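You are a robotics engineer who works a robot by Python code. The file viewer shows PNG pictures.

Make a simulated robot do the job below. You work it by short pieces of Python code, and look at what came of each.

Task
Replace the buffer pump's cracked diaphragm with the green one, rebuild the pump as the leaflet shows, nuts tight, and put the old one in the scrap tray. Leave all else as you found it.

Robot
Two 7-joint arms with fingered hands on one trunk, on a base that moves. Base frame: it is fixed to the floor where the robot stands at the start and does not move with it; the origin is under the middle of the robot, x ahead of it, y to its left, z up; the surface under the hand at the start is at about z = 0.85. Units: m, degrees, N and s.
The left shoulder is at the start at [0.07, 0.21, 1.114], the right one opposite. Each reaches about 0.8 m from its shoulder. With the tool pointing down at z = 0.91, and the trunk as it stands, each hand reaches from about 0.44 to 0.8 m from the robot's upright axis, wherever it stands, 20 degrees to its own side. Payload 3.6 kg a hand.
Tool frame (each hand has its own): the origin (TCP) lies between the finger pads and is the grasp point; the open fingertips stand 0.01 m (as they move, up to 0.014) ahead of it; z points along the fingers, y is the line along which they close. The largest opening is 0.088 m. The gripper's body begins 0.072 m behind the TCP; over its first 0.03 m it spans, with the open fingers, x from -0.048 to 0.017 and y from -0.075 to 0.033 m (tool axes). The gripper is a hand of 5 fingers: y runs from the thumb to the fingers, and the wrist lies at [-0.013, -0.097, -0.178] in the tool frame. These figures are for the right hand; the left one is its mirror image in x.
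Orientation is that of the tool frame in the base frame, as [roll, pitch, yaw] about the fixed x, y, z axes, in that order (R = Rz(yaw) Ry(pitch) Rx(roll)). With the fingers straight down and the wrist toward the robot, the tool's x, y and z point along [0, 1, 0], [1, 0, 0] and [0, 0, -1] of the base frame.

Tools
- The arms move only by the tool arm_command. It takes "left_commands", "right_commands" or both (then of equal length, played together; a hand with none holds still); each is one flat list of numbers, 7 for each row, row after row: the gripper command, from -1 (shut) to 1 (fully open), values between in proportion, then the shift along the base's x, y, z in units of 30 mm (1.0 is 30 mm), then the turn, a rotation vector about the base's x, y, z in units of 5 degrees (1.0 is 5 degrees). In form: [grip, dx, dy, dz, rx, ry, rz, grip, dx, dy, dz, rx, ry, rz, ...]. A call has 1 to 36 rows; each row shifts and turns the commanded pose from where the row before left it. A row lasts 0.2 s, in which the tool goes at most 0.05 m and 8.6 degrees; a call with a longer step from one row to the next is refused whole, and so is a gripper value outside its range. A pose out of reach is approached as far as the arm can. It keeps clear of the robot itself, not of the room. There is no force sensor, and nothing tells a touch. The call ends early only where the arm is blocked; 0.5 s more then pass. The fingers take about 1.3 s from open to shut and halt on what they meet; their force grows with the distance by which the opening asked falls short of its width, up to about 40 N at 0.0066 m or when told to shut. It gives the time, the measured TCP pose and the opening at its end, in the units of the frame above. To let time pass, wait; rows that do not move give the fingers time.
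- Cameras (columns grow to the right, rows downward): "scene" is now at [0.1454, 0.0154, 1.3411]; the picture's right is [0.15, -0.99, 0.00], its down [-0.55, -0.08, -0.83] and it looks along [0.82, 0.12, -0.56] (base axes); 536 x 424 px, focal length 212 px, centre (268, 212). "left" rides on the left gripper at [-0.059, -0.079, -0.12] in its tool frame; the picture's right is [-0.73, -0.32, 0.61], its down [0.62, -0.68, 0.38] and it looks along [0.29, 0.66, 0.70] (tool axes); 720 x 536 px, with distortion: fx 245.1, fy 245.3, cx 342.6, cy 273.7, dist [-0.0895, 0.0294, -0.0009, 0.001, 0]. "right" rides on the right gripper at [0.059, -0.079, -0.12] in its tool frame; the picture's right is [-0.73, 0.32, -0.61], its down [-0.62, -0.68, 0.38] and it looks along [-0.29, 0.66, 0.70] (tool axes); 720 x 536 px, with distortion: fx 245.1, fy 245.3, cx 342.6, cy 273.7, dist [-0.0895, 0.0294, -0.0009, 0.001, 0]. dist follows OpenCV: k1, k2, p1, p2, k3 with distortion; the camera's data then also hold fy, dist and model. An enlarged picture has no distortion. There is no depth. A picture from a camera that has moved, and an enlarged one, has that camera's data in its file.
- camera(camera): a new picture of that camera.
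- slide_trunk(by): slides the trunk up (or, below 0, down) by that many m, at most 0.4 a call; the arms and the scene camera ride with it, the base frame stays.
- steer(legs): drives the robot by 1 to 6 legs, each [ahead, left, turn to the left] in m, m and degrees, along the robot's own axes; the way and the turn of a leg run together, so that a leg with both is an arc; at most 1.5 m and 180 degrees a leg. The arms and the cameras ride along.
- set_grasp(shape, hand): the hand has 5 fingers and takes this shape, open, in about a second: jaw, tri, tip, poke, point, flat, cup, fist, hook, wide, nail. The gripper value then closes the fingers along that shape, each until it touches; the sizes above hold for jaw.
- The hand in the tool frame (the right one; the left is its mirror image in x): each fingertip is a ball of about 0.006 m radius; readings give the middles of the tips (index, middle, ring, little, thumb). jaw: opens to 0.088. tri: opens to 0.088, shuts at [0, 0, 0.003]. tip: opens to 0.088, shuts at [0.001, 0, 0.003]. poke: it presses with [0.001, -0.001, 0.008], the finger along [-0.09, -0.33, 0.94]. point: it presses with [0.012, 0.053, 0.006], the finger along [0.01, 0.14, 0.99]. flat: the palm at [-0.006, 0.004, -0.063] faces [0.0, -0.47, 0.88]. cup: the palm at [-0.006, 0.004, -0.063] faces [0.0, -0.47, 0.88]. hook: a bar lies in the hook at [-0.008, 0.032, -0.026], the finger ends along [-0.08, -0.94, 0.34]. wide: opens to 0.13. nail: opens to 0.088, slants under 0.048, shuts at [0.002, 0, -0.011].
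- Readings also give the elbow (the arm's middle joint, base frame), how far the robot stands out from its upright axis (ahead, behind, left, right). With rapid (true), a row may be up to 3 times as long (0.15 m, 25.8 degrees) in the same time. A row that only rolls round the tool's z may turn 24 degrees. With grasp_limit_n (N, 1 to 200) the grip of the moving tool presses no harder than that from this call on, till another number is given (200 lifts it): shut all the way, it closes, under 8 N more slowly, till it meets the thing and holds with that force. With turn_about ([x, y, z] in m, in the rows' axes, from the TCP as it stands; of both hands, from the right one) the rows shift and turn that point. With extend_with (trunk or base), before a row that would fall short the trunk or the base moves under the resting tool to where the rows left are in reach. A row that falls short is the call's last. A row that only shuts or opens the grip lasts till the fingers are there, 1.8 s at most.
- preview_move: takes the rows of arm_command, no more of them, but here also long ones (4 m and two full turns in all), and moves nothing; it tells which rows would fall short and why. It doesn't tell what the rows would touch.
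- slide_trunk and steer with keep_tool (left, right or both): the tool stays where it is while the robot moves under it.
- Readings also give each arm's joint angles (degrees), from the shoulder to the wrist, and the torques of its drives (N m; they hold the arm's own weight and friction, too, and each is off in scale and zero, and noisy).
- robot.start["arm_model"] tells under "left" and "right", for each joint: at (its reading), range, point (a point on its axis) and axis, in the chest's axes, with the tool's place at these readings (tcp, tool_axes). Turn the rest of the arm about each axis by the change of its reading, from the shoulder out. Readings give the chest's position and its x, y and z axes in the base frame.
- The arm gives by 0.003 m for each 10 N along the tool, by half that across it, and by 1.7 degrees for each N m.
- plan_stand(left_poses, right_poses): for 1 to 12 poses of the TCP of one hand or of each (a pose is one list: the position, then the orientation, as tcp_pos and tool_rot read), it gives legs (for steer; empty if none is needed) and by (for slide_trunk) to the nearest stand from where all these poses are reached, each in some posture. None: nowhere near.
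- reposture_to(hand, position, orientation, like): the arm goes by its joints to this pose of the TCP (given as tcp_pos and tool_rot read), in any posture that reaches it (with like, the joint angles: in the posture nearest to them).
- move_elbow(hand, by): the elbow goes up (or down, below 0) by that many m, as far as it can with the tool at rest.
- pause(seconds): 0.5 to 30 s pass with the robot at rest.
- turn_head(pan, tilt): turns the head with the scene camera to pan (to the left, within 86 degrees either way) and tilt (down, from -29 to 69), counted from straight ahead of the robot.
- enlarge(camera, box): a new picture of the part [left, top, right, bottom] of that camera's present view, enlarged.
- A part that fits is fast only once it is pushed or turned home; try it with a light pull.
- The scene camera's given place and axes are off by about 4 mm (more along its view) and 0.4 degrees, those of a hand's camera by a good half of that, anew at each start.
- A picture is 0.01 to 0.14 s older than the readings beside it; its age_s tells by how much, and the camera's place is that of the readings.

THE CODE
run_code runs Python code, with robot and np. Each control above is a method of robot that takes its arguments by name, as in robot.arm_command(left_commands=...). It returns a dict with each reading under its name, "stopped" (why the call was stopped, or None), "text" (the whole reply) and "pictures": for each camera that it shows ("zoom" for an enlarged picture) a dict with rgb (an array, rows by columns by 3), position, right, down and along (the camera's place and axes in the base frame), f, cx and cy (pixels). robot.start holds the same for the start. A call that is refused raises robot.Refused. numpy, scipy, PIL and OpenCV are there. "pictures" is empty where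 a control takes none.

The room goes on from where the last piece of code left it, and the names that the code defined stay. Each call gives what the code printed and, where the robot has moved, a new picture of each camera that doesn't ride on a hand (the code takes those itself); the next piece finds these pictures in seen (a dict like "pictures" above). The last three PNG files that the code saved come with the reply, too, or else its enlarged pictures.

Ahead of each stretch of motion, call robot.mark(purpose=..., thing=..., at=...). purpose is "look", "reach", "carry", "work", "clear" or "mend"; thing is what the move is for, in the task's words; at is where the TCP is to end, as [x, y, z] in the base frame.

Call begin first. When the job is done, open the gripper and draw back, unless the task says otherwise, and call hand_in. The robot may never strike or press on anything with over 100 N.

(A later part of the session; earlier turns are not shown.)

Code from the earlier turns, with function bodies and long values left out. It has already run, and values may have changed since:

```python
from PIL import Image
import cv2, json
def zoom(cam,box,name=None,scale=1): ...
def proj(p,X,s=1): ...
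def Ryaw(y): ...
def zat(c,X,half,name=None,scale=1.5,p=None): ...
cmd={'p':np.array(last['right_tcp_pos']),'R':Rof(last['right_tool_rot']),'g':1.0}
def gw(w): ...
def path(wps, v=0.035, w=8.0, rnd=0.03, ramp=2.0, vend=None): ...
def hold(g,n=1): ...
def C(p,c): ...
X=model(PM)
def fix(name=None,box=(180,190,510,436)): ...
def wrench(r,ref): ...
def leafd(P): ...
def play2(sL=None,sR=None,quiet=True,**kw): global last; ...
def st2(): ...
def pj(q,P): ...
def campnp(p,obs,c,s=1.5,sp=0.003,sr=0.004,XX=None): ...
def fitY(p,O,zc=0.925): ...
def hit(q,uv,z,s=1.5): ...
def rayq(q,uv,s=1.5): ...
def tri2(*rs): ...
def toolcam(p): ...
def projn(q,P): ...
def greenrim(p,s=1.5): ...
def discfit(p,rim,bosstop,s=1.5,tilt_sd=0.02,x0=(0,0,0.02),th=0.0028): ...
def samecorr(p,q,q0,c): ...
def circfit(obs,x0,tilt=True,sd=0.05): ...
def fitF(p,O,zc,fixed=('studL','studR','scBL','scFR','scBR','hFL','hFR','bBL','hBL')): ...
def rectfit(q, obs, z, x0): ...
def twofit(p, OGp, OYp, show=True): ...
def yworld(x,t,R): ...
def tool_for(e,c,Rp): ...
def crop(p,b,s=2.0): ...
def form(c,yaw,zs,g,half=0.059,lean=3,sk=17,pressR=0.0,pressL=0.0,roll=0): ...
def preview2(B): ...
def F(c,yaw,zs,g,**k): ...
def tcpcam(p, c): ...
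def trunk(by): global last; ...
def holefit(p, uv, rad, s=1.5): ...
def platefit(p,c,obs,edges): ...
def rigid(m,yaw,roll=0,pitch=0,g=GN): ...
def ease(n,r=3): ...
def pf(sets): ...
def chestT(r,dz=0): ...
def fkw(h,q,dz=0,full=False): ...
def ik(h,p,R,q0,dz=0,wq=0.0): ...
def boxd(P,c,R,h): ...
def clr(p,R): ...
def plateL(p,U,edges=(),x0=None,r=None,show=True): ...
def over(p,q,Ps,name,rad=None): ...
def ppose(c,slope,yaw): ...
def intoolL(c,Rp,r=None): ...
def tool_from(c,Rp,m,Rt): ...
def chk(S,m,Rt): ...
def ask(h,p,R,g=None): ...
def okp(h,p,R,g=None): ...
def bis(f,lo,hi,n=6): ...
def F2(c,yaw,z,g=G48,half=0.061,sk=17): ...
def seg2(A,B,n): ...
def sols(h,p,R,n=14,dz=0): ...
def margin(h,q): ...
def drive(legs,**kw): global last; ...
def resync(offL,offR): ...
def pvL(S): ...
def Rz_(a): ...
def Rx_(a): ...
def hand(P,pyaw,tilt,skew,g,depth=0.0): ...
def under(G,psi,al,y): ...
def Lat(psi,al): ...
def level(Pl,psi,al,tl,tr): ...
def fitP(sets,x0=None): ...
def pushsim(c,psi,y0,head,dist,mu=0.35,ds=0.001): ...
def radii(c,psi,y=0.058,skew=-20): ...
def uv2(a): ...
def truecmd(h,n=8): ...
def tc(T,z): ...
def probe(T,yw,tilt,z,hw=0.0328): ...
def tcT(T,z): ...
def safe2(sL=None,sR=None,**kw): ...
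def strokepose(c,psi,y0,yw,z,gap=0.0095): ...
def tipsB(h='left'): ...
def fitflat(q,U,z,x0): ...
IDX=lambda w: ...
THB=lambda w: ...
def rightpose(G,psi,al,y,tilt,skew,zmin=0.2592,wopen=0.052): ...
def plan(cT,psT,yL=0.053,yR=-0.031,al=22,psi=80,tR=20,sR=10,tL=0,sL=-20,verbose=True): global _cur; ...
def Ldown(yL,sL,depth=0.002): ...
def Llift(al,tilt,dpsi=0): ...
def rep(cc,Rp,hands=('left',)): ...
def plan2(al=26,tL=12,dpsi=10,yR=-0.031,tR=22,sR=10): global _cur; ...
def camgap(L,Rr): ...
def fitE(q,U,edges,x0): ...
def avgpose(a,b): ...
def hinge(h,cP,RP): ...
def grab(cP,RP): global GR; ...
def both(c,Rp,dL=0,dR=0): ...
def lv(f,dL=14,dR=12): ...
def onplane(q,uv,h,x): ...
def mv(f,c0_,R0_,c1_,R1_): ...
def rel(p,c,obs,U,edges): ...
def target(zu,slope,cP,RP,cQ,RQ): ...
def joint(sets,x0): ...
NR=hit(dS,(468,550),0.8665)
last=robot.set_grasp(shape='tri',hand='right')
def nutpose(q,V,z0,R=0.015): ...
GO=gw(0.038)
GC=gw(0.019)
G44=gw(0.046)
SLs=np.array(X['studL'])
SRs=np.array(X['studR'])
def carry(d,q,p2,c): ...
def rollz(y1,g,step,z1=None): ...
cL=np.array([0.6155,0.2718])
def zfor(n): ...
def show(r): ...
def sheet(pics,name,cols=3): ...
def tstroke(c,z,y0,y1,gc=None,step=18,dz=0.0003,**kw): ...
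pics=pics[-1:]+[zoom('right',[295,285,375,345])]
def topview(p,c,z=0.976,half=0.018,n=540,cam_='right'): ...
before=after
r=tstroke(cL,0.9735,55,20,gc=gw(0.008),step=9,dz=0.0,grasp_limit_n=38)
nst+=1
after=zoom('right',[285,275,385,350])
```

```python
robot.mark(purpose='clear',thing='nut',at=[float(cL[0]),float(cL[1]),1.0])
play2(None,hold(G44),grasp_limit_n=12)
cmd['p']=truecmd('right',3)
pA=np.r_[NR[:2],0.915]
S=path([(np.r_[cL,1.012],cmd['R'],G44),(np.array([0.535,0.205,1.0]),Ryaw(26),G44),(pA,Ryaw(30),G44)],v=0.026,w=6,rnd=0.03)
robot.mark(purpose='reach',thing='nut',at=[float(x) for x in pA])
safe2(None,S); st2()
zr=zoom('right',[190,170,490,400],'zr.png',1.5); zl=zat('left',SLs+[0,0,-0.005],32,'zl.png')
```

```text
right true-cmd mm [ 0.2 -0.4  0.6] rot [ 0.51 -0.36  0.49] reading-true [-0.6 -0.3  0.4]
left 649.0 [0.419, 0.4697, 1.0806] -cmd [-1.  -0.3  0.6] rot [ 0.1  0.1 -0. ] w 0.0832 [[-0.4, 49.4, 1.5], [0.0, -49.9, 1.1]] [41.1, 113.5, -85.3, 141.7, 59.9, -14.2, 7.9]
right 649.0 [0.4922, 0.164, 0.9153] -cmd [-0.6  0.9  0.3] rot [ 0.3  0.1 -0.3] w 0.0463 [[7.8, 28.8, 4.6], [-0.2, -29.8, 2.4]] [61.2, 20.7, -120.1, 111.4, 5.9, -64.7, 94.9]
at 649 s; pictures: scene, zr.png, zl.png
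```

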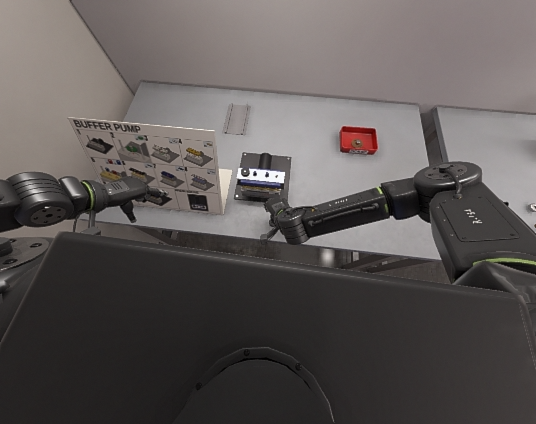

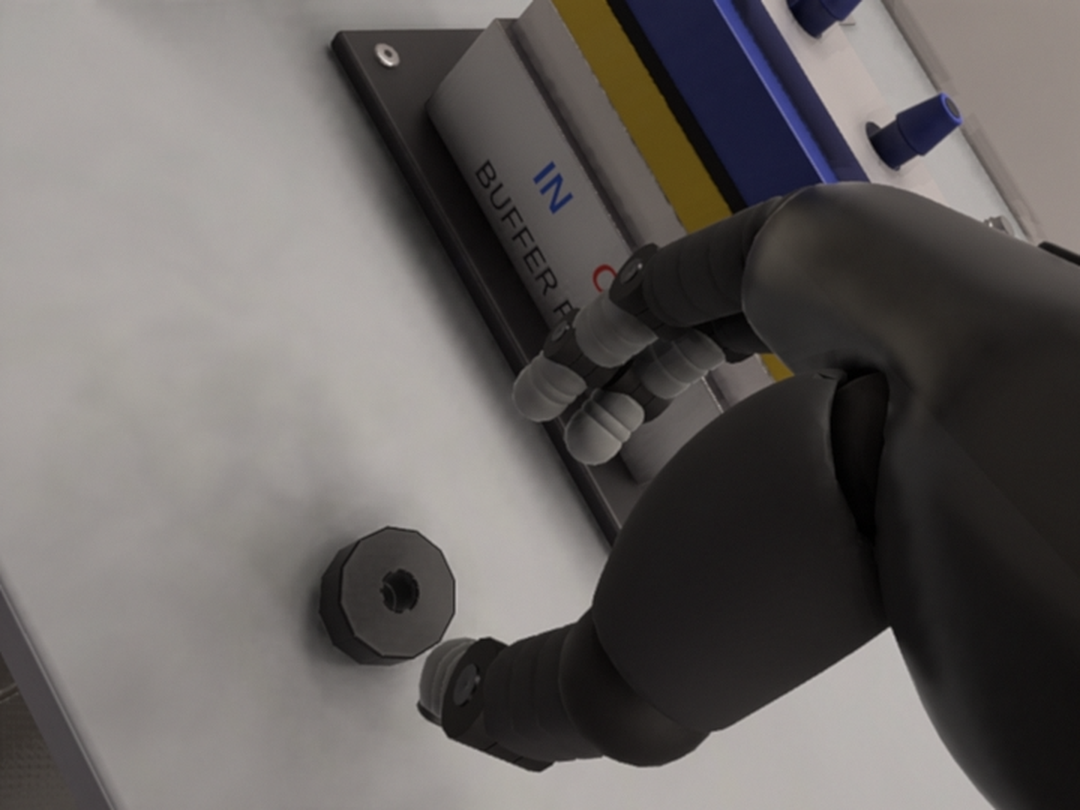

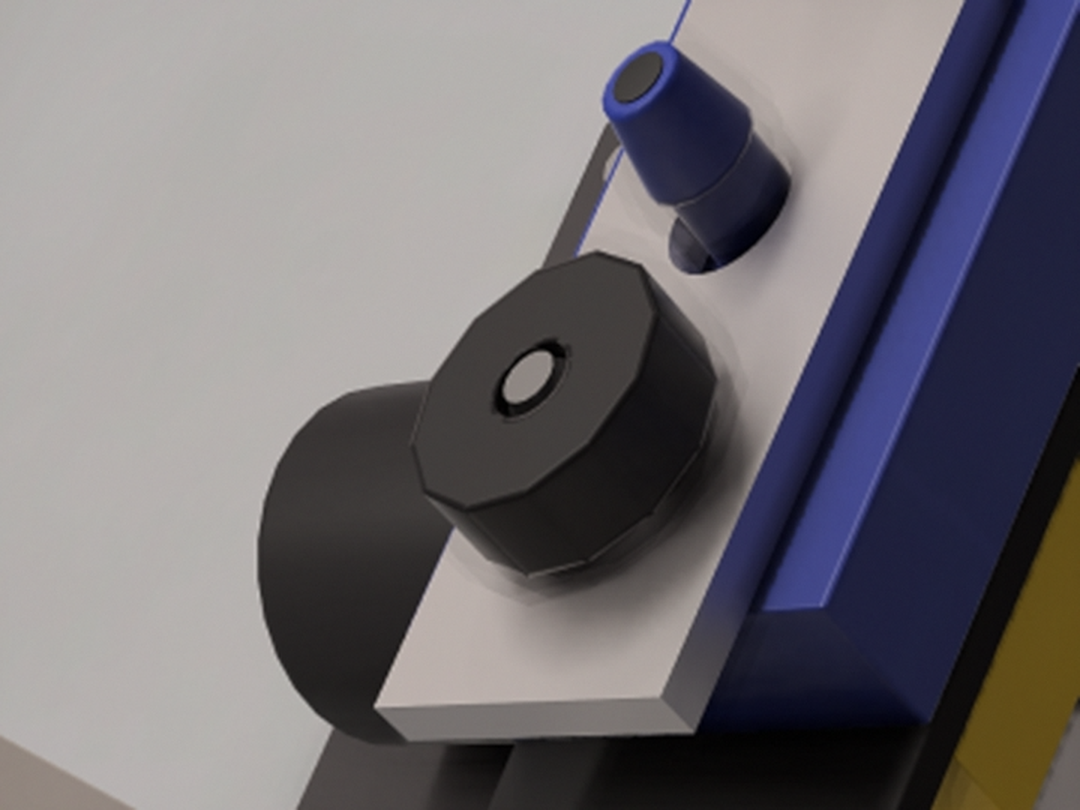

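```python
V=[(388,526),(418,531),(442,551),(455,580),(454,613),(439,641),(413,658),(382,656),(355,635),(339,603),(341,569),(359,541)]
q=C(zr,'right'); n1,ph=nutpose(q,V,0.866); cN=hit(q,(400,591),0.8665); print(cN)
yaws=ph+15+30*np.arange(-1,4); YP=float(yaws[np.argmin(np.abs(yaws-35))]); print(YP)
off=np.array(last['right_tcp_pos'])-cmd['p']
pN=np.r_[cN[:2]-off[:2]*0.5,0.8643]; Rn=Ryaw(YP)
S=path([(pN+[0,0,0.02],Rn,G44),(pN,Rn,G44)],v=0.014,w=6,rnd=0.01)
robot.mark(purpose='reach',thing='nut',at=[float(x) for x in pN])
safe2(None,S)
e=np.array(last['right_tcp_pos'])-np.r_[cN[:2],0.8645]; print(np.round(e*1000,1))
assert np.abs(e).max()<0.003
play2(None,[(pN,Rn,GC)],grasp_limit_n=12)
st2(); print(np.round(np.array(last['right_fingertips'])*1000,1).tolist())
zr=fix('zr.png')
```

```text
nut top [0.494  0.1611 0.8619] vertex phase 11.9 res 0.43
[0.4914 0.1615 0.8665]
26.858872661777532
[ 1.5 -1.  -0.5]
left 652.0 [0.419, 0.4695, 1.0808] -cmd [-1.  -0.5  0.8] rot [ 0.1  0.1 -0. ] w 0.0832 [[-0.4, 49.4, 1.5], [0.0, -49.9, 1.1]] [41.3, 113.3, -85.6, 141.6, 59.5, -14.2, 8.1]
right 652.0 [0.4928, 0.1606, 0.8639] -cmd [ 1.1 -0.4 -0.4] rot [ 0.1 -0.3 -0.1] w 0.0247 [[8.2, 17.5, 2.1], [-0.2, -18.4, 1.7]] [54.5, 18.6, -120.8, 101.2, 0.2, -61.4, 98.7]
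[[8.2, 17.5, 2.1], [-7.6, 16.5, 2.9], [-21.0, -6.5, -51.2], [-29.8, -7.4, -56.9], [-0.2, -18.4, 1.7]]
at 652 s; pictures: scene, zr.png
```

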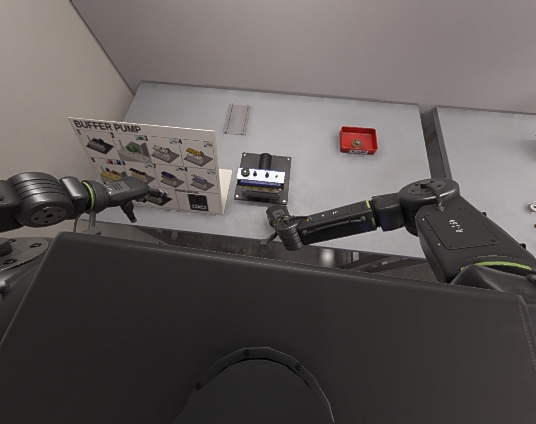

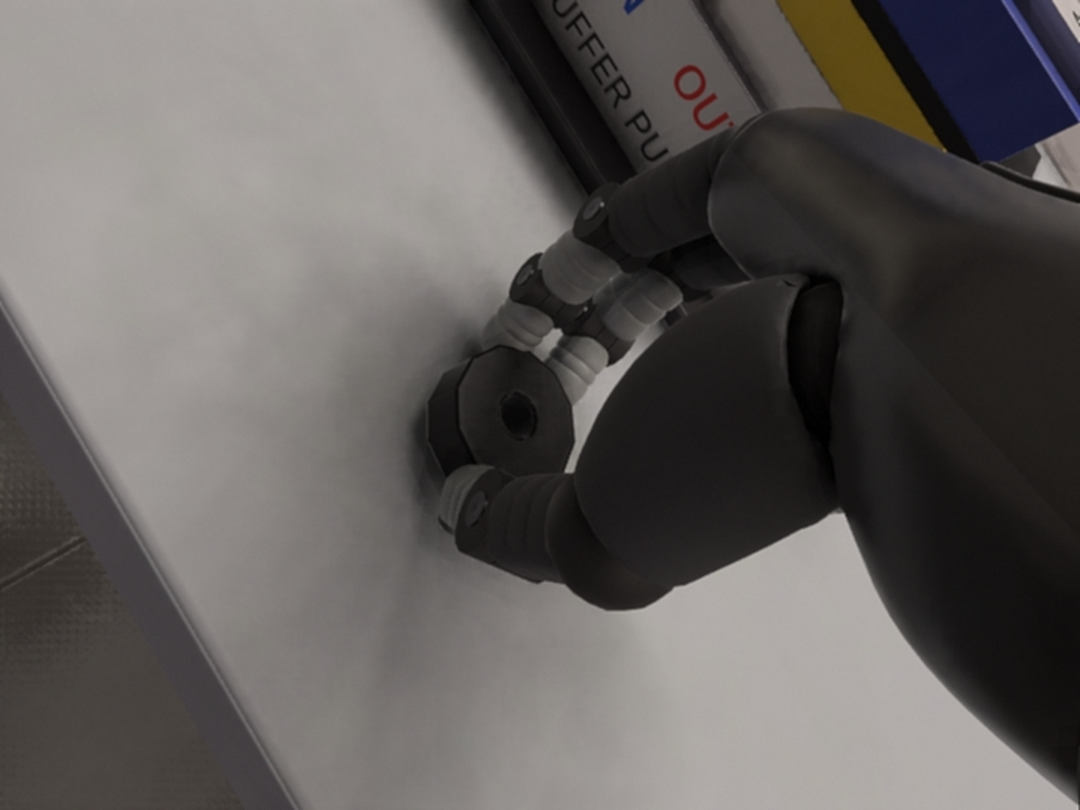

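```python
pS=np.r_[SRs[:2]+[-0.0003,-0.0008],0.9955]; Rs=Ryaw(48)
S=path([(pN+[0.004,0.001,0.09],Ryaw(35),GC),(np.r_[0.555,0.165,1.008],Ryaw(43),GC),(np.r_[pS[:2],1.005],Rs,GC),(pS,Rs,GC)],v=0.024,w=6,rnd=0.025)
robot.mark(purpose='carry',thing='nut',at=[float(x) for x in pS])
safe2(None,S)
st2(); print(np.round(np.array(last['right_fingertips'])*1000,1).tolist())
zr=fix('zr.png'); zr2=zoom('right',[285,275,385,350],'zr2.png',1.5); zl=zat('left',SRs+[0,0.008,0.008],28,'zl.png')
```

```text
left 655.1 [0.419, 0.4695, 1.0809] -cmd [-1.  -0.5  0.9] rot [0.1 0.  0. ] w 0.0832 [[-0.4, 49.4, 1.5], [0.0, -49.9, 1.1]] [40.8, 113.8, -85.0, 141.9, 60.3, -14.1, 7.6]
right 655.1 [0.6196, 0.1674, 0.9961] -cmd [ 1.9 -0.8  0.6] rot [-0.   0.  -0.4] w 0.0239 [[8.2, 17.5, 2.1], [-1.0, -17.5, 1.4]] [84.1, 21.2, -121.4, 100.8, 35.9, -34.5, 66.8]
[[8.2, 17.5, 2.1], [-6.8, 16.9, 2.5], [-20.3, -3.9, -54.4], [-30.8, -5.3, -60.5], [-1.0, -17.5, 1.4]]
at 655 s; pictures: scene, zr.png, zr2.png, zl.png
```

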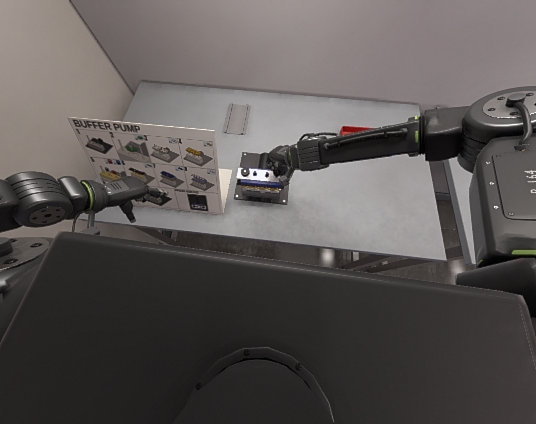

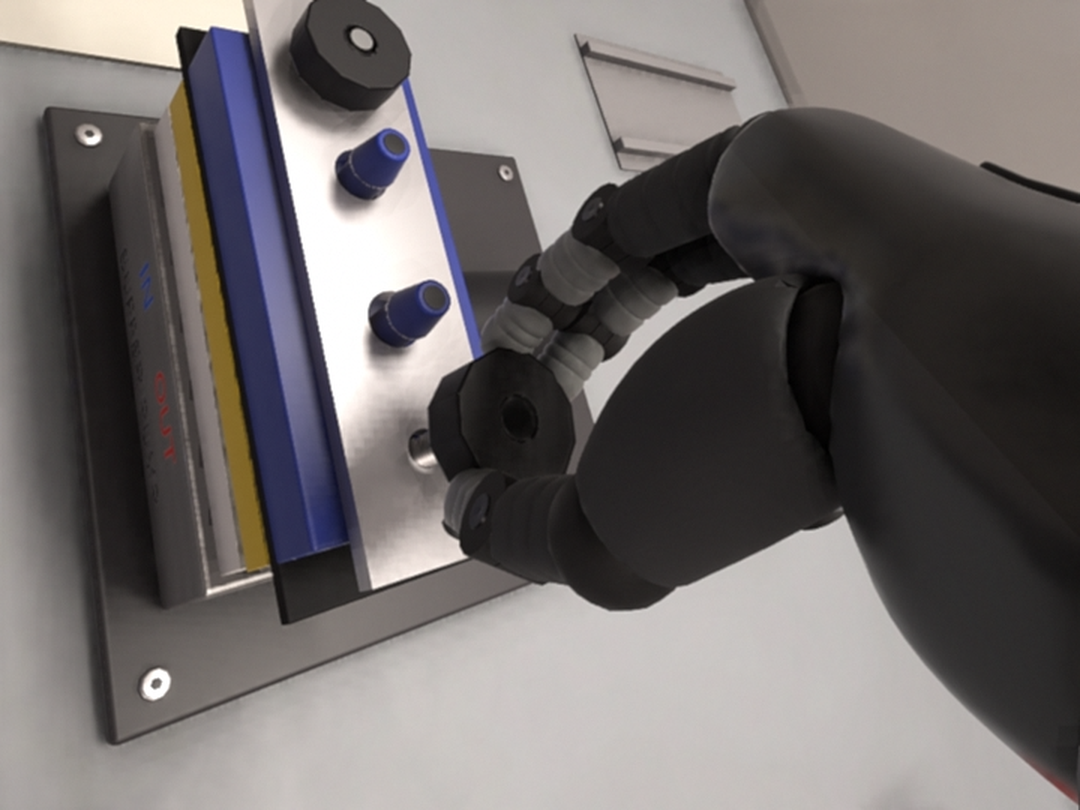

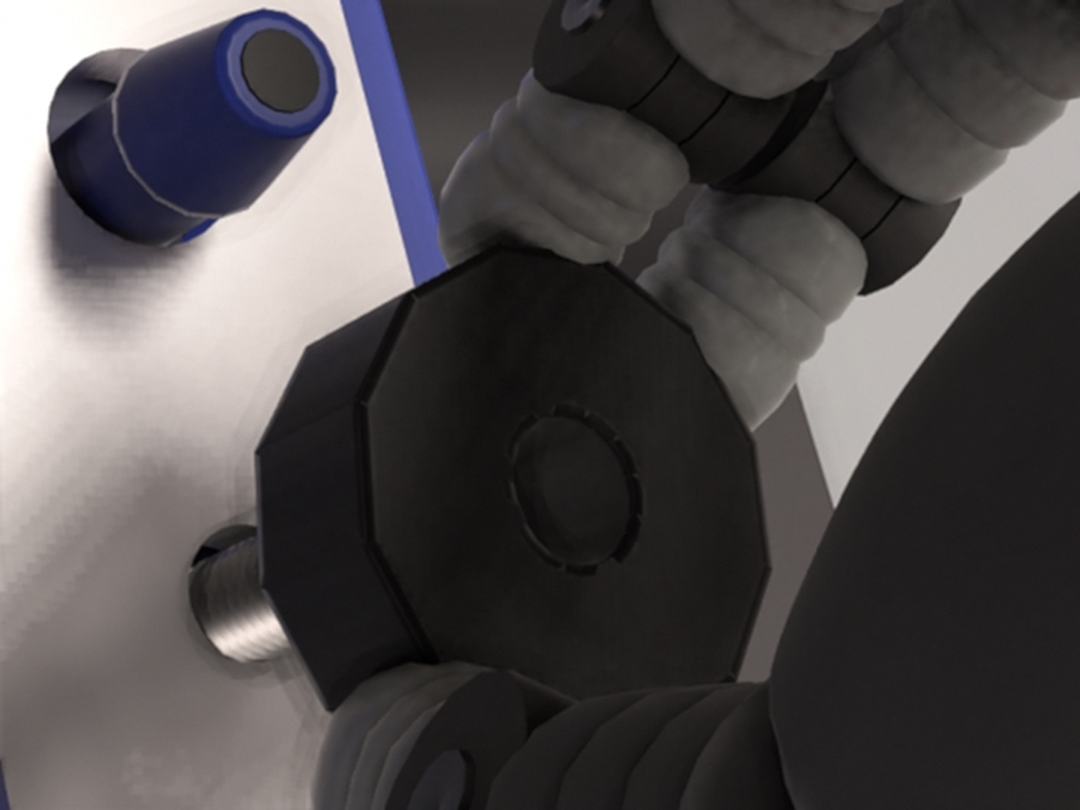

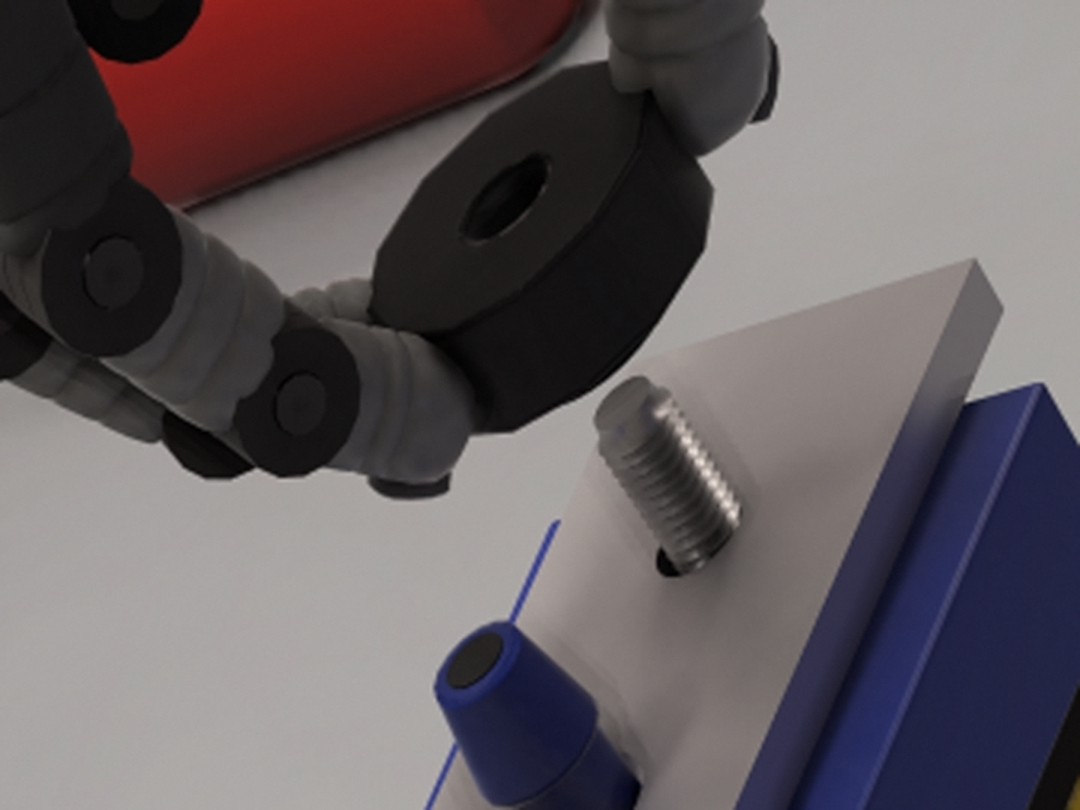

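```python
d,q=campnp(zr,{'scFL':(89,135),'scFR':(155,684),'barbL':(393,144),'barbR':(434,297),'studL':(362,39),'scBL':(506,173)},'right')
d2=carry(d,q,zr2,'right')
dl,ql=campnp(zl,{'studR':(622,402),'barbR':(474,661)},'left',sp=0.003,sr=0.002)
print('barb',pj(d2,X['barbR'])*1.5,'stud foot',pj(d2,np.r_[SRs[:2],0.961])*1.5)
P,e=tri2(rayq(d2,(575,489)),rayq(dl,(506,197))); print(np.round((P-SRs)*1000,1),e)
for z in(0.9975,0.9985,0.9995): print(z,np.round((hit(d2,(575,489),z)-SRs)[:2]*1000,1),np.round((hit(dl,(506,197),z)-SRs)[:2]*1000,1))
```

```text
right corr mm [-0.5  1.4  1.4] deg [-0.06 -0.04 -0.  ] res {'scFL': [-0.2, -0.4], 'scFR': [0.1, 0.5], 'barbL': [1.8, -0.9], 'barbR': [-1.0, -0.7], 'studL': [-0.9, 1.7], 'scBL': [0.5, -0.4]}
left corr mm [-0.7  3.7  1.5] deg [ 0.05  0.   -0.04] res {'studR': [1.2, -0.1], 'barbR': [-1.2, 0.1]}
barb [274.7887  67.5506] stud foot [241.88   614.6853]
[-0.3 -1.1 21.9] [0.17, 0.17]
0.9975 [ 0.5 -0.9] [ 0.4 -1.9]
0.9985 [-0.3 -1. ] [-1.  -0.5]
0.9995 [-1.2 -1.2] [-2.5  0.9]
at 655 s; pictures: none, as the robot has not moved
```

```python
tgt=np.array([0.6201,0.1684]); p1=np.array([0.6189,0.1690,0.9905])
robot.mark(purpose='carry',thing='nut',at=[0.6189,0.169,0.9775])
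safe2(None,[(cmd['p']+(p1-cmd['p'])*f,Rs,GC) for f in(0.4,0.85,1.0)])
e=np.array(last['right_tcp_pos'])[:2]-tgt; print(np.round(e*1000,1),last['right_tcp_pos']); ref=dict(last)
zl=zat('left',SRs+[0,0.008,0.008],28,'zl0.png')
assert np.hypot(*e)<0.0018
c=cmd['p'][:2]-e*0.6
safe2(None,[(np.r_[c,z],Rs,GC) for z in(0.990,0.9888,0.9872,0.9855,0.9838)])
st2(); print('wrench',np.round(wrench(last,ref),2))
zr2=zoom('right',[285,275,385,350],'zr2.png',1.5); zl=zat('left',SRs+[0,0.008,0.008],28,'zl.png')
```

```text
[ 0.  -0.3] [0.6201, 0.1681, 0.9902]
left 657.5 [0.4189, 0.4695, 1.0808] -cmd [-1.1 -0.5  0.8] rot [ 0.1  0.1 -0. ] w 0.0832 [[-0.4, 49.4, 1.5], [0.0, -49.9, 1.1]] [40.8, 113.8, -84.9, 141.9, 60.4, -14.1, 7.6]
right 657.5 [0.6187, 0.17, 0.9845] -cmd [-0.2  0.8  0.7] rot [ 0.1 -0.1 -0.4] w 0.0222 [[7.7, 17.1, 3.9], [-0.2, -17.9, 1.8]] [82.1, 20.6, -121.2, 98.9, 34.6, -34.0, 66.8]
wrench [ 0.53  0.33 -0.42 -0.   -0.    0.01]
at 657 s; pictures: scene, zl0.png, zr2.png, zl.png
```

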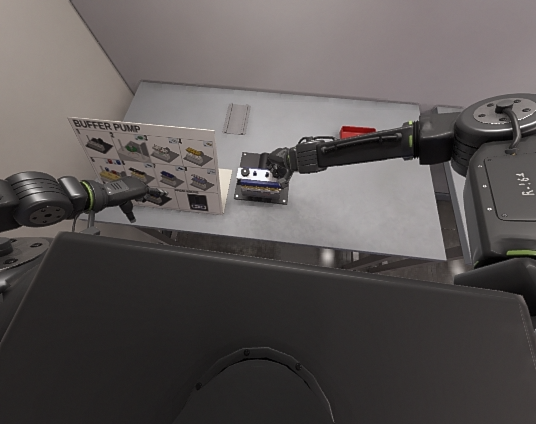

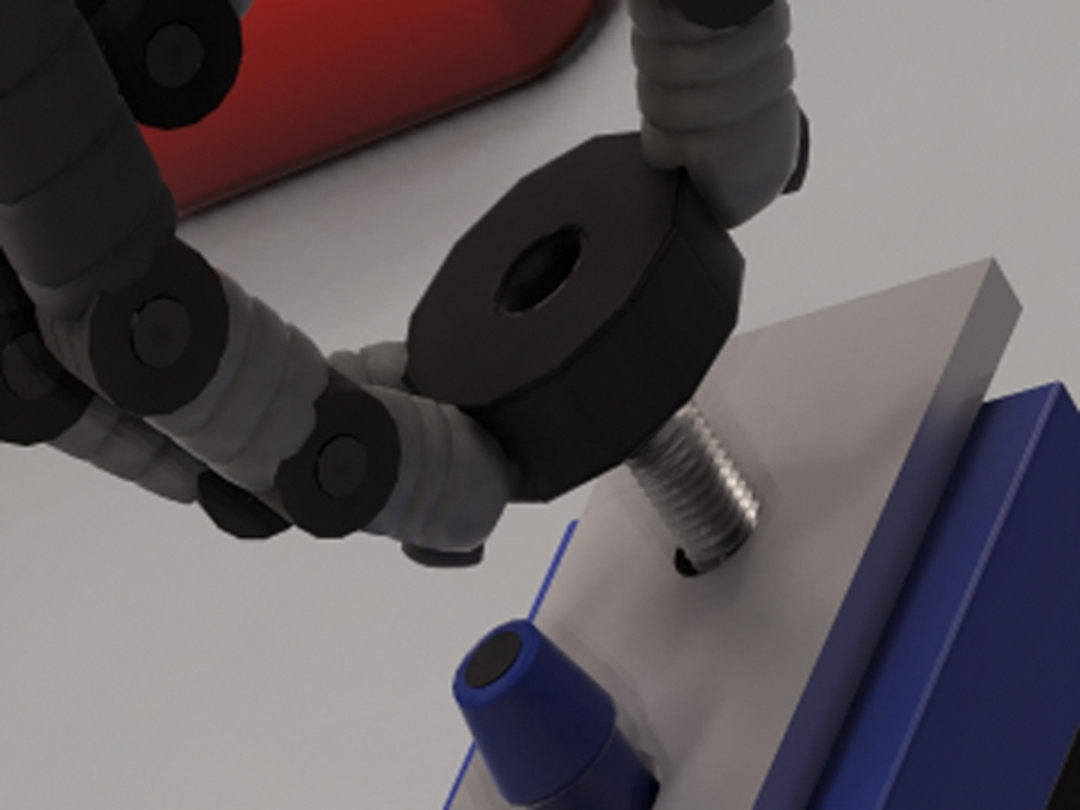

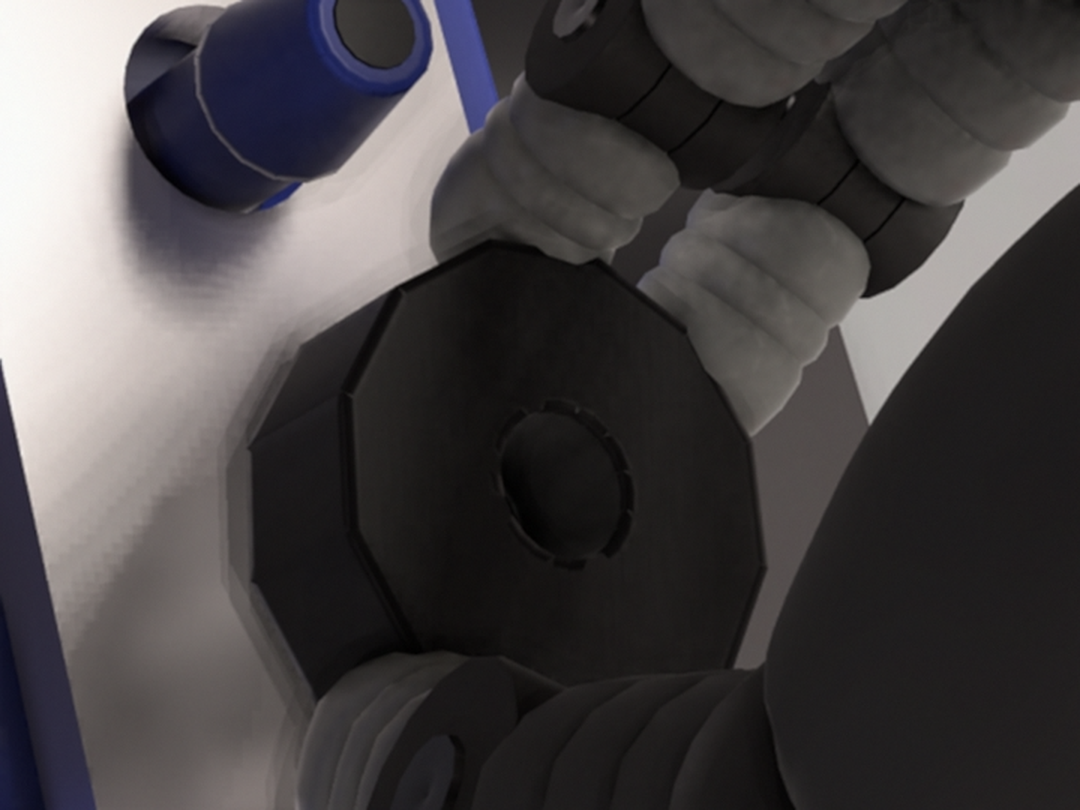

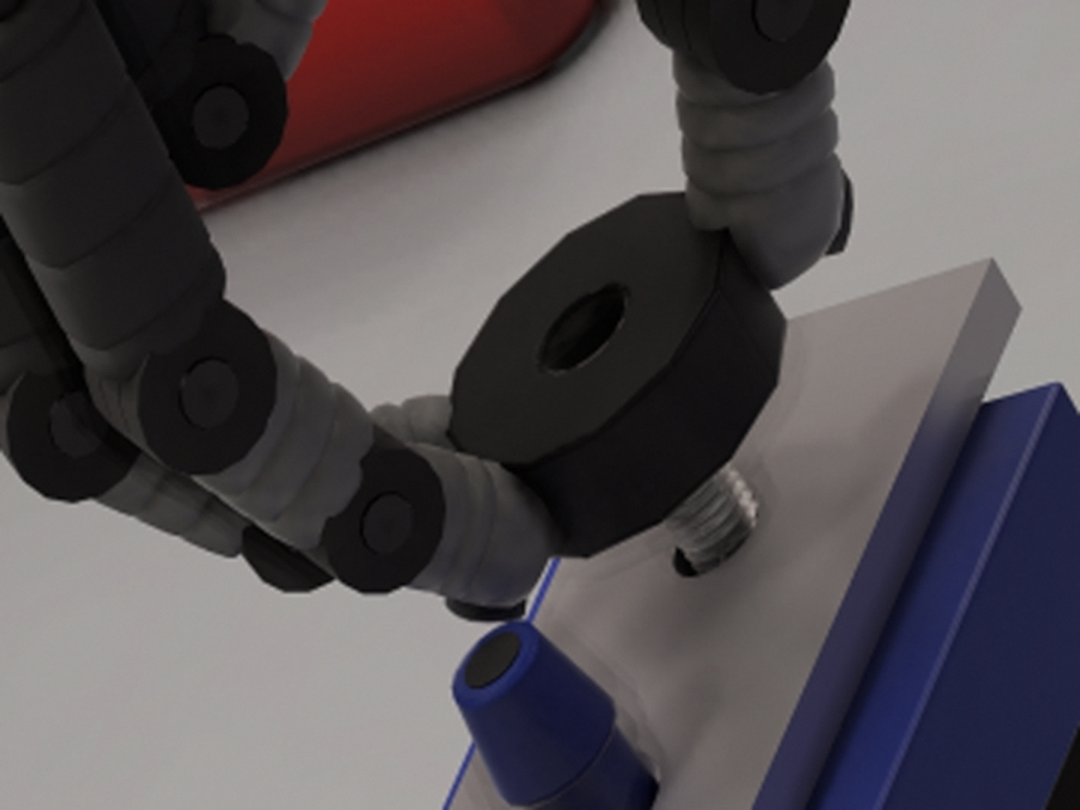

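```python
cR=np.array([0.6186,0.1690])
safe2(None,[(np.r_[cR,z],Rs,GC) for z in(0.982,0.980,0.978,0.9765)])
st2(); print('wrench',np.round(wrench(last,ref),2))
p0=zoom('right',[285,275,385,350],'zr2.png',1.5)
lag=last['right_tcp_pos'][2]-cmd['p'][2]; assert last['right_tcp_pos'][2]<0.9795
robot.mark(purpose='work',thing='nut',at=[0.6186,0.169,0.9738])
r=safe2(None,rollz(-42,GC,15,0.9765)); nst=1; show(r); print(r['right_joint angles'])
p1=zoom('right',[285,275,385,350])
Image.fromarray(np.hstack([topview(p0,cR,0.9795),topview(p1,cR,0.9795)])).save('tv.png')
```

```text
left 658.6 [0.419, 0.4694, 1.0809] -cmd [-1.  -0.6  0.9] rot [0.1 0.  0. ] w 0.0832 [[-0.4, 49.4, 1.5], [0.0, -49.9, 1.1]] [41.3, 113.4, -85.7, 141.7, 59.5, -14.1, 8.1]
right 658.6 [0.6176, 0.168, 0.9777] -cmd [-1.  -1.   1.2] rot [ 0.1 -0.1 -0.4] w 0.0225 [[7.7, 17.1, 3.9], [1.3, -18.1, 3.2]] [81.5, 20.1, -122.0, 97.9, 33.1, -33.2, 68.1]
wrench [-0.17 -0.94 -0.75  0.01  0.04  0.05]
1 660.5 [-1.1 -0.4  0.1] [-0.1 -0.2 -0.4] 0.0246 [[7.7, 17.2, 3.8], [-6.5, 16.8, 2.2], [0.6, -18.3, 2.3]] [-0.01, -0.8, -0.05]
[84.3, -6.8, -127.9, 83.0, 62.5, -81.4, 145.7]
at 660 s; pictures: scene, zr2.png, tv.png
```

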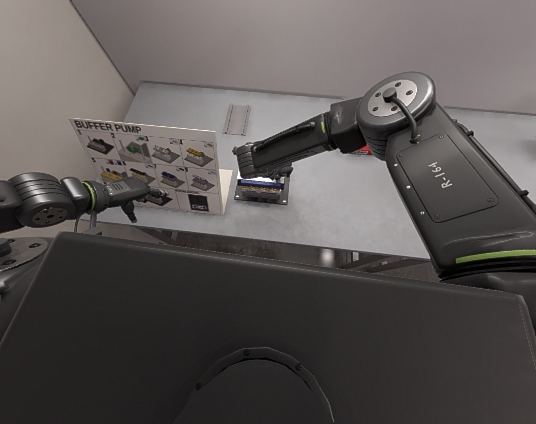

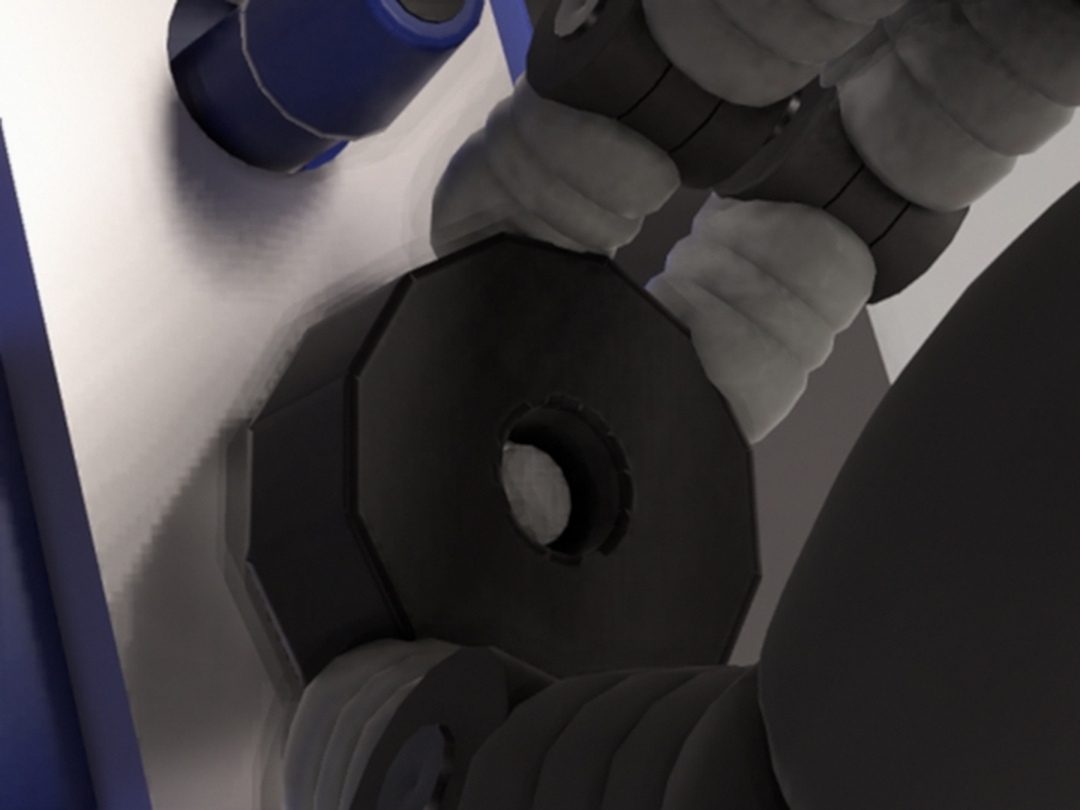

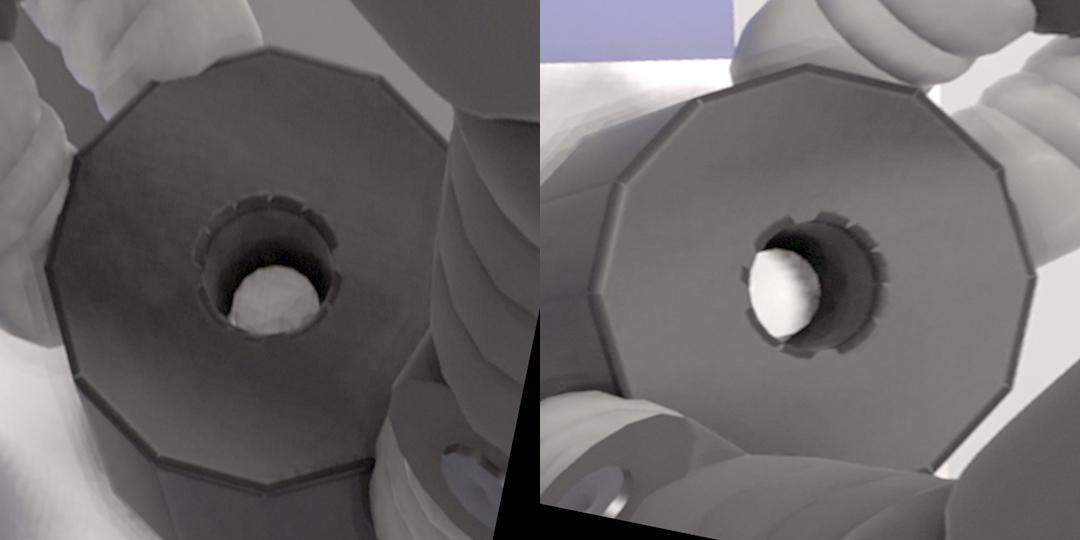

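```python
import io,contextlib
def quietsync():
    with contextlib.redirect_stdout(io.StringIO()): p=truecmd('right',2)
    if np.linalg.norm(p-cmd['p'])>0.001: print('   resync',np.round((p-cmd['p'])*1000,1)); cmd['p']=p
cR=np.array([0.6186,0.1688]); tv=[topview(p1,cR,0.9795)]
for k in range(11):
    quietsync()
    r=tstroke(cR,zfor(nst)-0.0002,49,-41); nst+=1; show(r)
    tv.append(topview(zoom('right',[285,275,385,350]),cR,0.98-0.0003125*nst))
    if abs(np.array(r['right_fingertips'])[4,0])>0.0035: break
ims=[cv2.resize(t,(330,330)) for t in tv]; ims+=[np.zeros_like(ims[0])]*(-len(ims)%4)
Image.fromarray(np.vstack([np.hstack(ims[i:i+4]) for i in range(0,len(ims),4)])).save('tv.png')
```

```text
2 665.8 [-0.7 -0.1  0. ] [-0.1 -0.1 -0.3] 0.0226 [[6.6, 16.2, 2.8], [-7.3, 16.2, 3.8], [0.6, -18.3, 2.3]] [-0.39, -0.66, -0.01]
3 671.1 [-0.6 -0.3  0. ] [-0.1  0.1 -0.2] 0.0221 [[8.6, 16.6, 2.7], [-7.3, 16.2, 3.8], [0.6, -18.3, 2.3]] [-0.35, -0.85, -0.07]
4 675.9 [-0.2 -1.1  0.9] [-0.1 -0.1 -0.1] 0.0233 [[7.5, 17.6, 2.8], [-8.2, 15.0, 2.6], [-2.4, -17.2, 1.8]] [-0.75, -0.23, 0.07]
5 681.2 [ 0.3 -0.6  1.2] [-0.1 -0.2 -0.3] 0.0227 [[7.5, 17.6, 2.8], [-8.3, 15.9, 2.7], [-0.2, -17.6, 2.1]] [-0.75, -0.54, 0.01]
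6 686.4 [ 0.5 -0.9  1.9] [ 0.1 -0.2 -0.2] 0.022 [[7.3, 16.3, 3.0], [-6.9, 15.4, 3.5], [-0.2, -17.6, 2.1]] [-0.79, -0.6, 0.05]
   resync [-0.3  0.   1.3]
7 691.9 [-0.5 -0.6 -0.1] [ 0.2 -0.1 -0.3] 0.0231 [[6.9, 14.9, 3.0], [-7.4, 15.4, 2.2], [-0.2, -17.6, 2.1]] [-1.13, -0.43, 0.09]
8 696.7 [-0.6 -0.2  0.1] [-0.  -0.4 -0.2] 0.0225 [[7.8, 16.5, 2.8], [-7.3, 14.6, 2.5], [-0.2, -17.6, 2.1]] [-0.87, -0.29, 0.1]
9 702.0 [-0.5 -0.7  0.9] [0.3 0.  0.1] 0.021 [[7.9, 16.2, 2.7], [-7.5, 14.5, 3.0], [-0.2, -17.6, 2.1]] [-1.0, -0.27, 0.14]
10 707.2 [-0.7 -1.   1.6] [-0.1 -0.1 -0.1] 0.0223 [[7.9, 16.2, 2.7], [-8.6, 14.9, 3.1], [-0.2, -17.6, 2.1]] [-0.86, -0.43, 0.11]
   resync [-0.   0.2  1.2]
11 712.7 [-1.3  0.3  1. ] [ 0.2 -0.2 -0. ] 0.0218 [[7.6, 16.5, 3.6], [-8.6, 14.9, 3.1], [-1.9, -18.0, 2.7]] [-0.78, -0.39, 0.06]
12 717.9 [-1.5  0.8  0.5] [ 0.3 -0.1  0. ] 0.02 [[7.1, 15.1, 2.8], [-8.4, 14.9, 3.9], [-0.6, -16.4, 1.9]] [-0.84, -0.73, 0.08]
at 718 s; pictures: scene, tv.png
```

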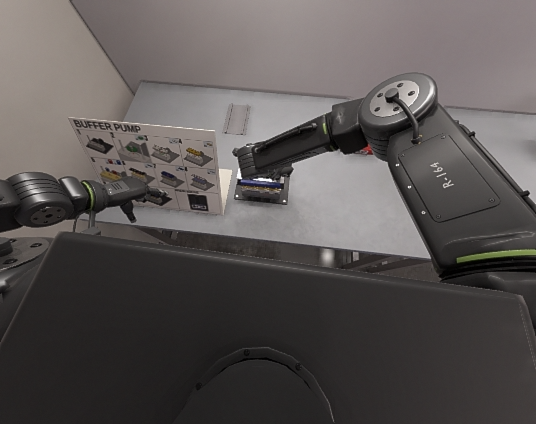

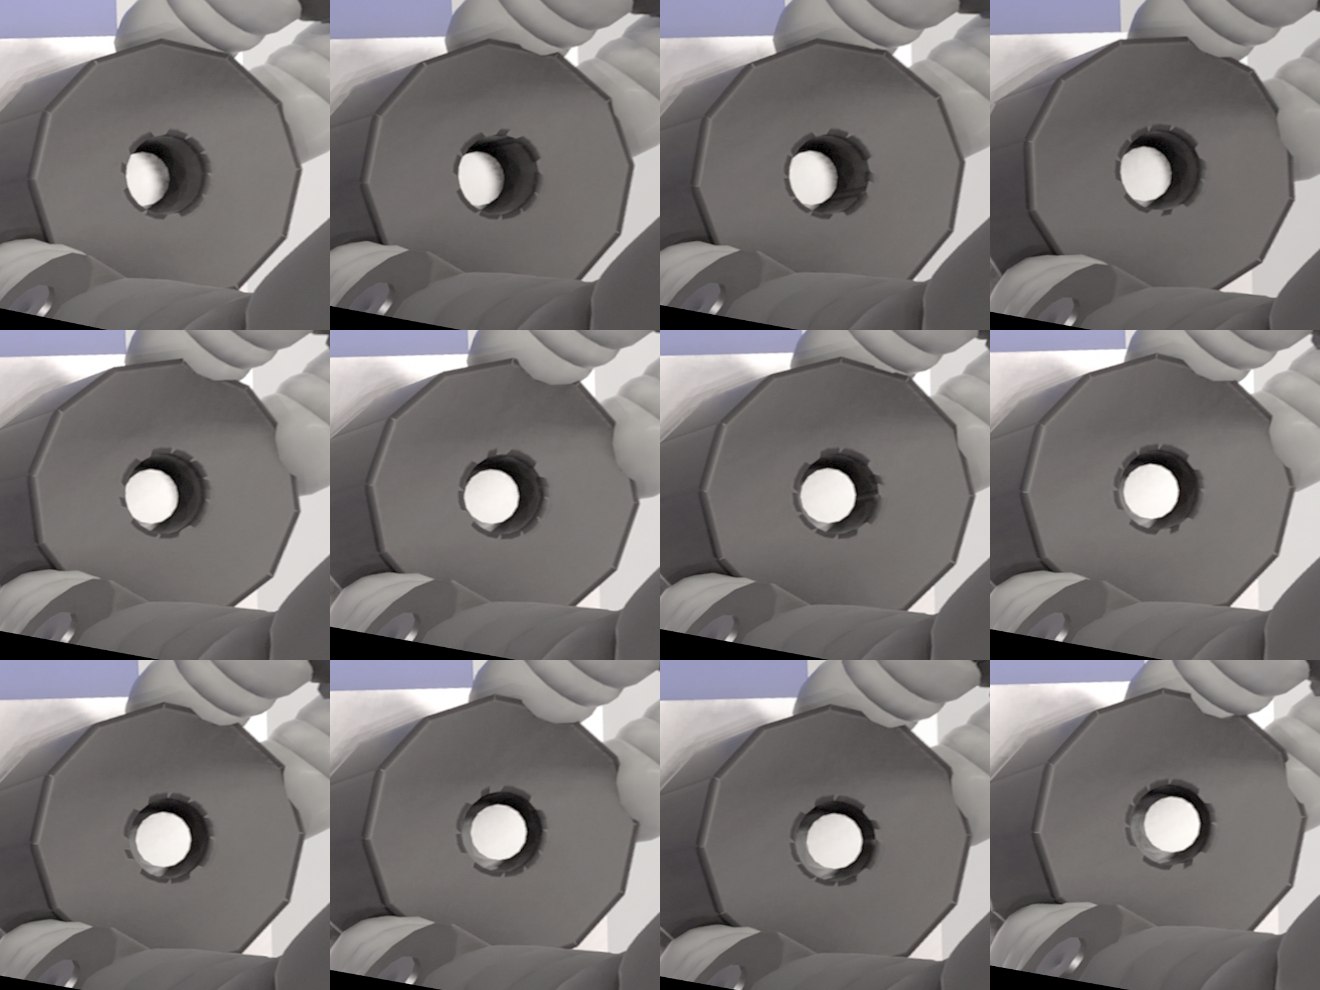

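```python
tv=[tv[-1]]
for k in range(2):
    quietsync()
    r=tstroke(cR,0.9737,49,-41,gc=gw(0.010),step=14,dz=0.0002,grasp_limit_n=30); nst+=1; show(r)
    tv.append(topview(zoom('right',[285,275,385,350]),cR,0.976))
    if abs(np.array(r['right_fingertips'])[4,0])>0.0065: break
Image.fromarray(np.hstack(tv)).save('tv.png')
```

```text
13 723.8 [-1.5  0.6  1. ] [ 0.2 -0.1  0.3] 0.0186 [[5.1, 15.7, 3.2], [-9.1, 13.8, 2.4], [-2.1, -16.3, 2.3]] [-0.93, -0.62, 0.13]
   resync [0.6 0.2 1.1]
14 729.6 [ 2.9 -6.2  1.1] [-0.  -0.4 -0.6] 0.0091 [[5.9, 10.7, 2.2], [-11.7, 9.5, 2.8], [-7.6, 6.5, -5.9]] [-0.63, 2.42, 0.02]
at 730 s; pictures: scene, tv.png
```

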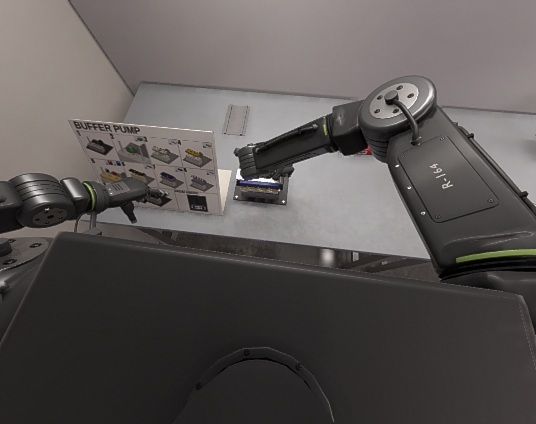

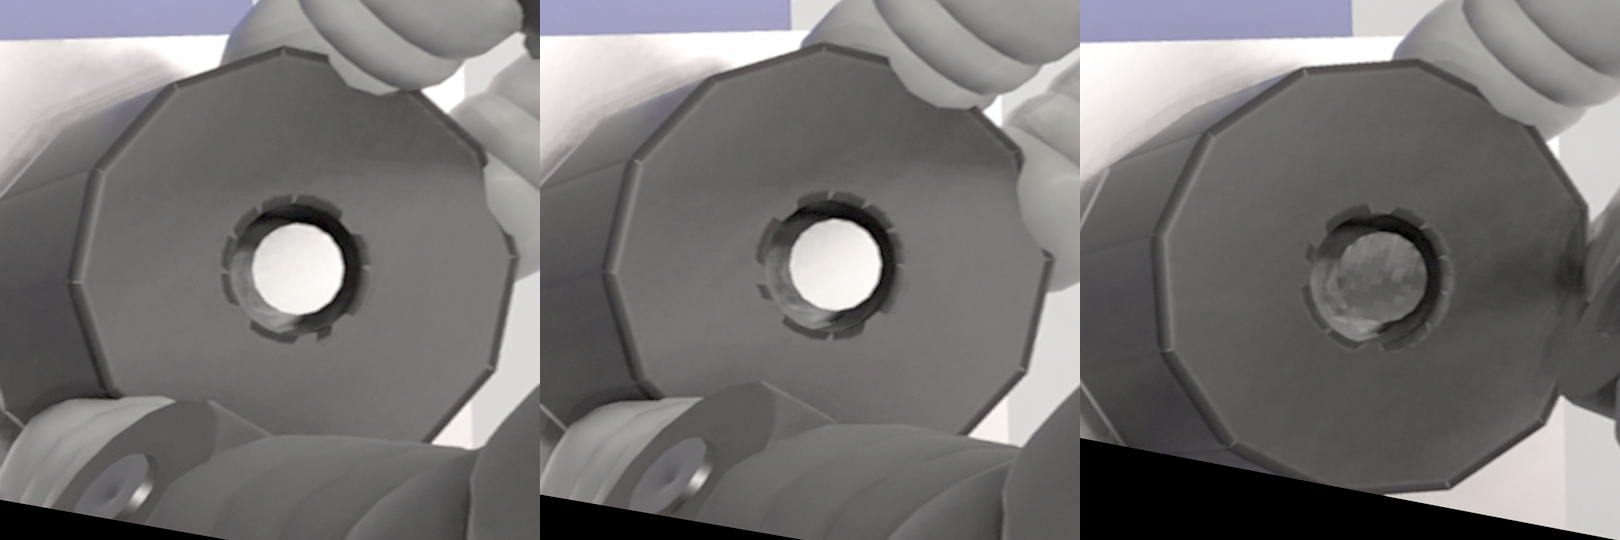

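```python
before=tv[-1]
cmd['p']=truecmd('right',2)
robot.mark(purpose='mend',thing='nut',at=[0.6186,0.1688,0.982])
p0=cmd['p'].copy()
play2(None,[(p0+[0,0,0.003],cmd['R'],GO),(p0+[0,0,0.007],cmd['R'],GO),(p0+[0,0,0.007],cmd['R'],gw(0.042))],grasp_limit_n=24)
st2(); print(np.round(np.array(last['right_fingertips'])*1000,1).tolist())
p=zoom('right',[285,275,385,350],'zr2.png',1.5)
Image.fromarray(np.hstack([before,topview(p,cR,0.976)])).save('tv.png')
```

```text
right true-cmd mm [ 0.1 -0.5 -0.3] rot [-1.36 -0.08  1.14] reading-true [ 2.8 -5.7  1.4]
left 731.3 [0.4194, 0.4687, 1.0802] -cmd [-0.6 -1.3  0.2] rot [ 0.1  0.1 -0. ] w 0.0832 [[-0.4, 49.4, 1.5], [0.0, -49.9, 1.1]] [40.4, 114.0, -84.3, 142.1, 60.5, -14.1, 7.7]
right 731.3 [0.6188, 0.1674, 0.98] -cmd [ 0.1 -0.9 -0.2] rot [-0.2 -0.2 -0.4] w 0.0425 [[7.1, 26.9, 4.3], [-0.7, -27.8, 1.8]] [85.7, -6.2, -127.7, 84.9, 62.6, -81.5, 145.5]
[[7.1, 26.9, 4.3], [-6.7, 28.2, 2.5], [-20.6, -5.7, -46.7], [-30.4, -7.2, -52.1], [-0.7, -27.8, 1.8]]
at 731 s; pictures: scene, zr2.png, tv.png
```

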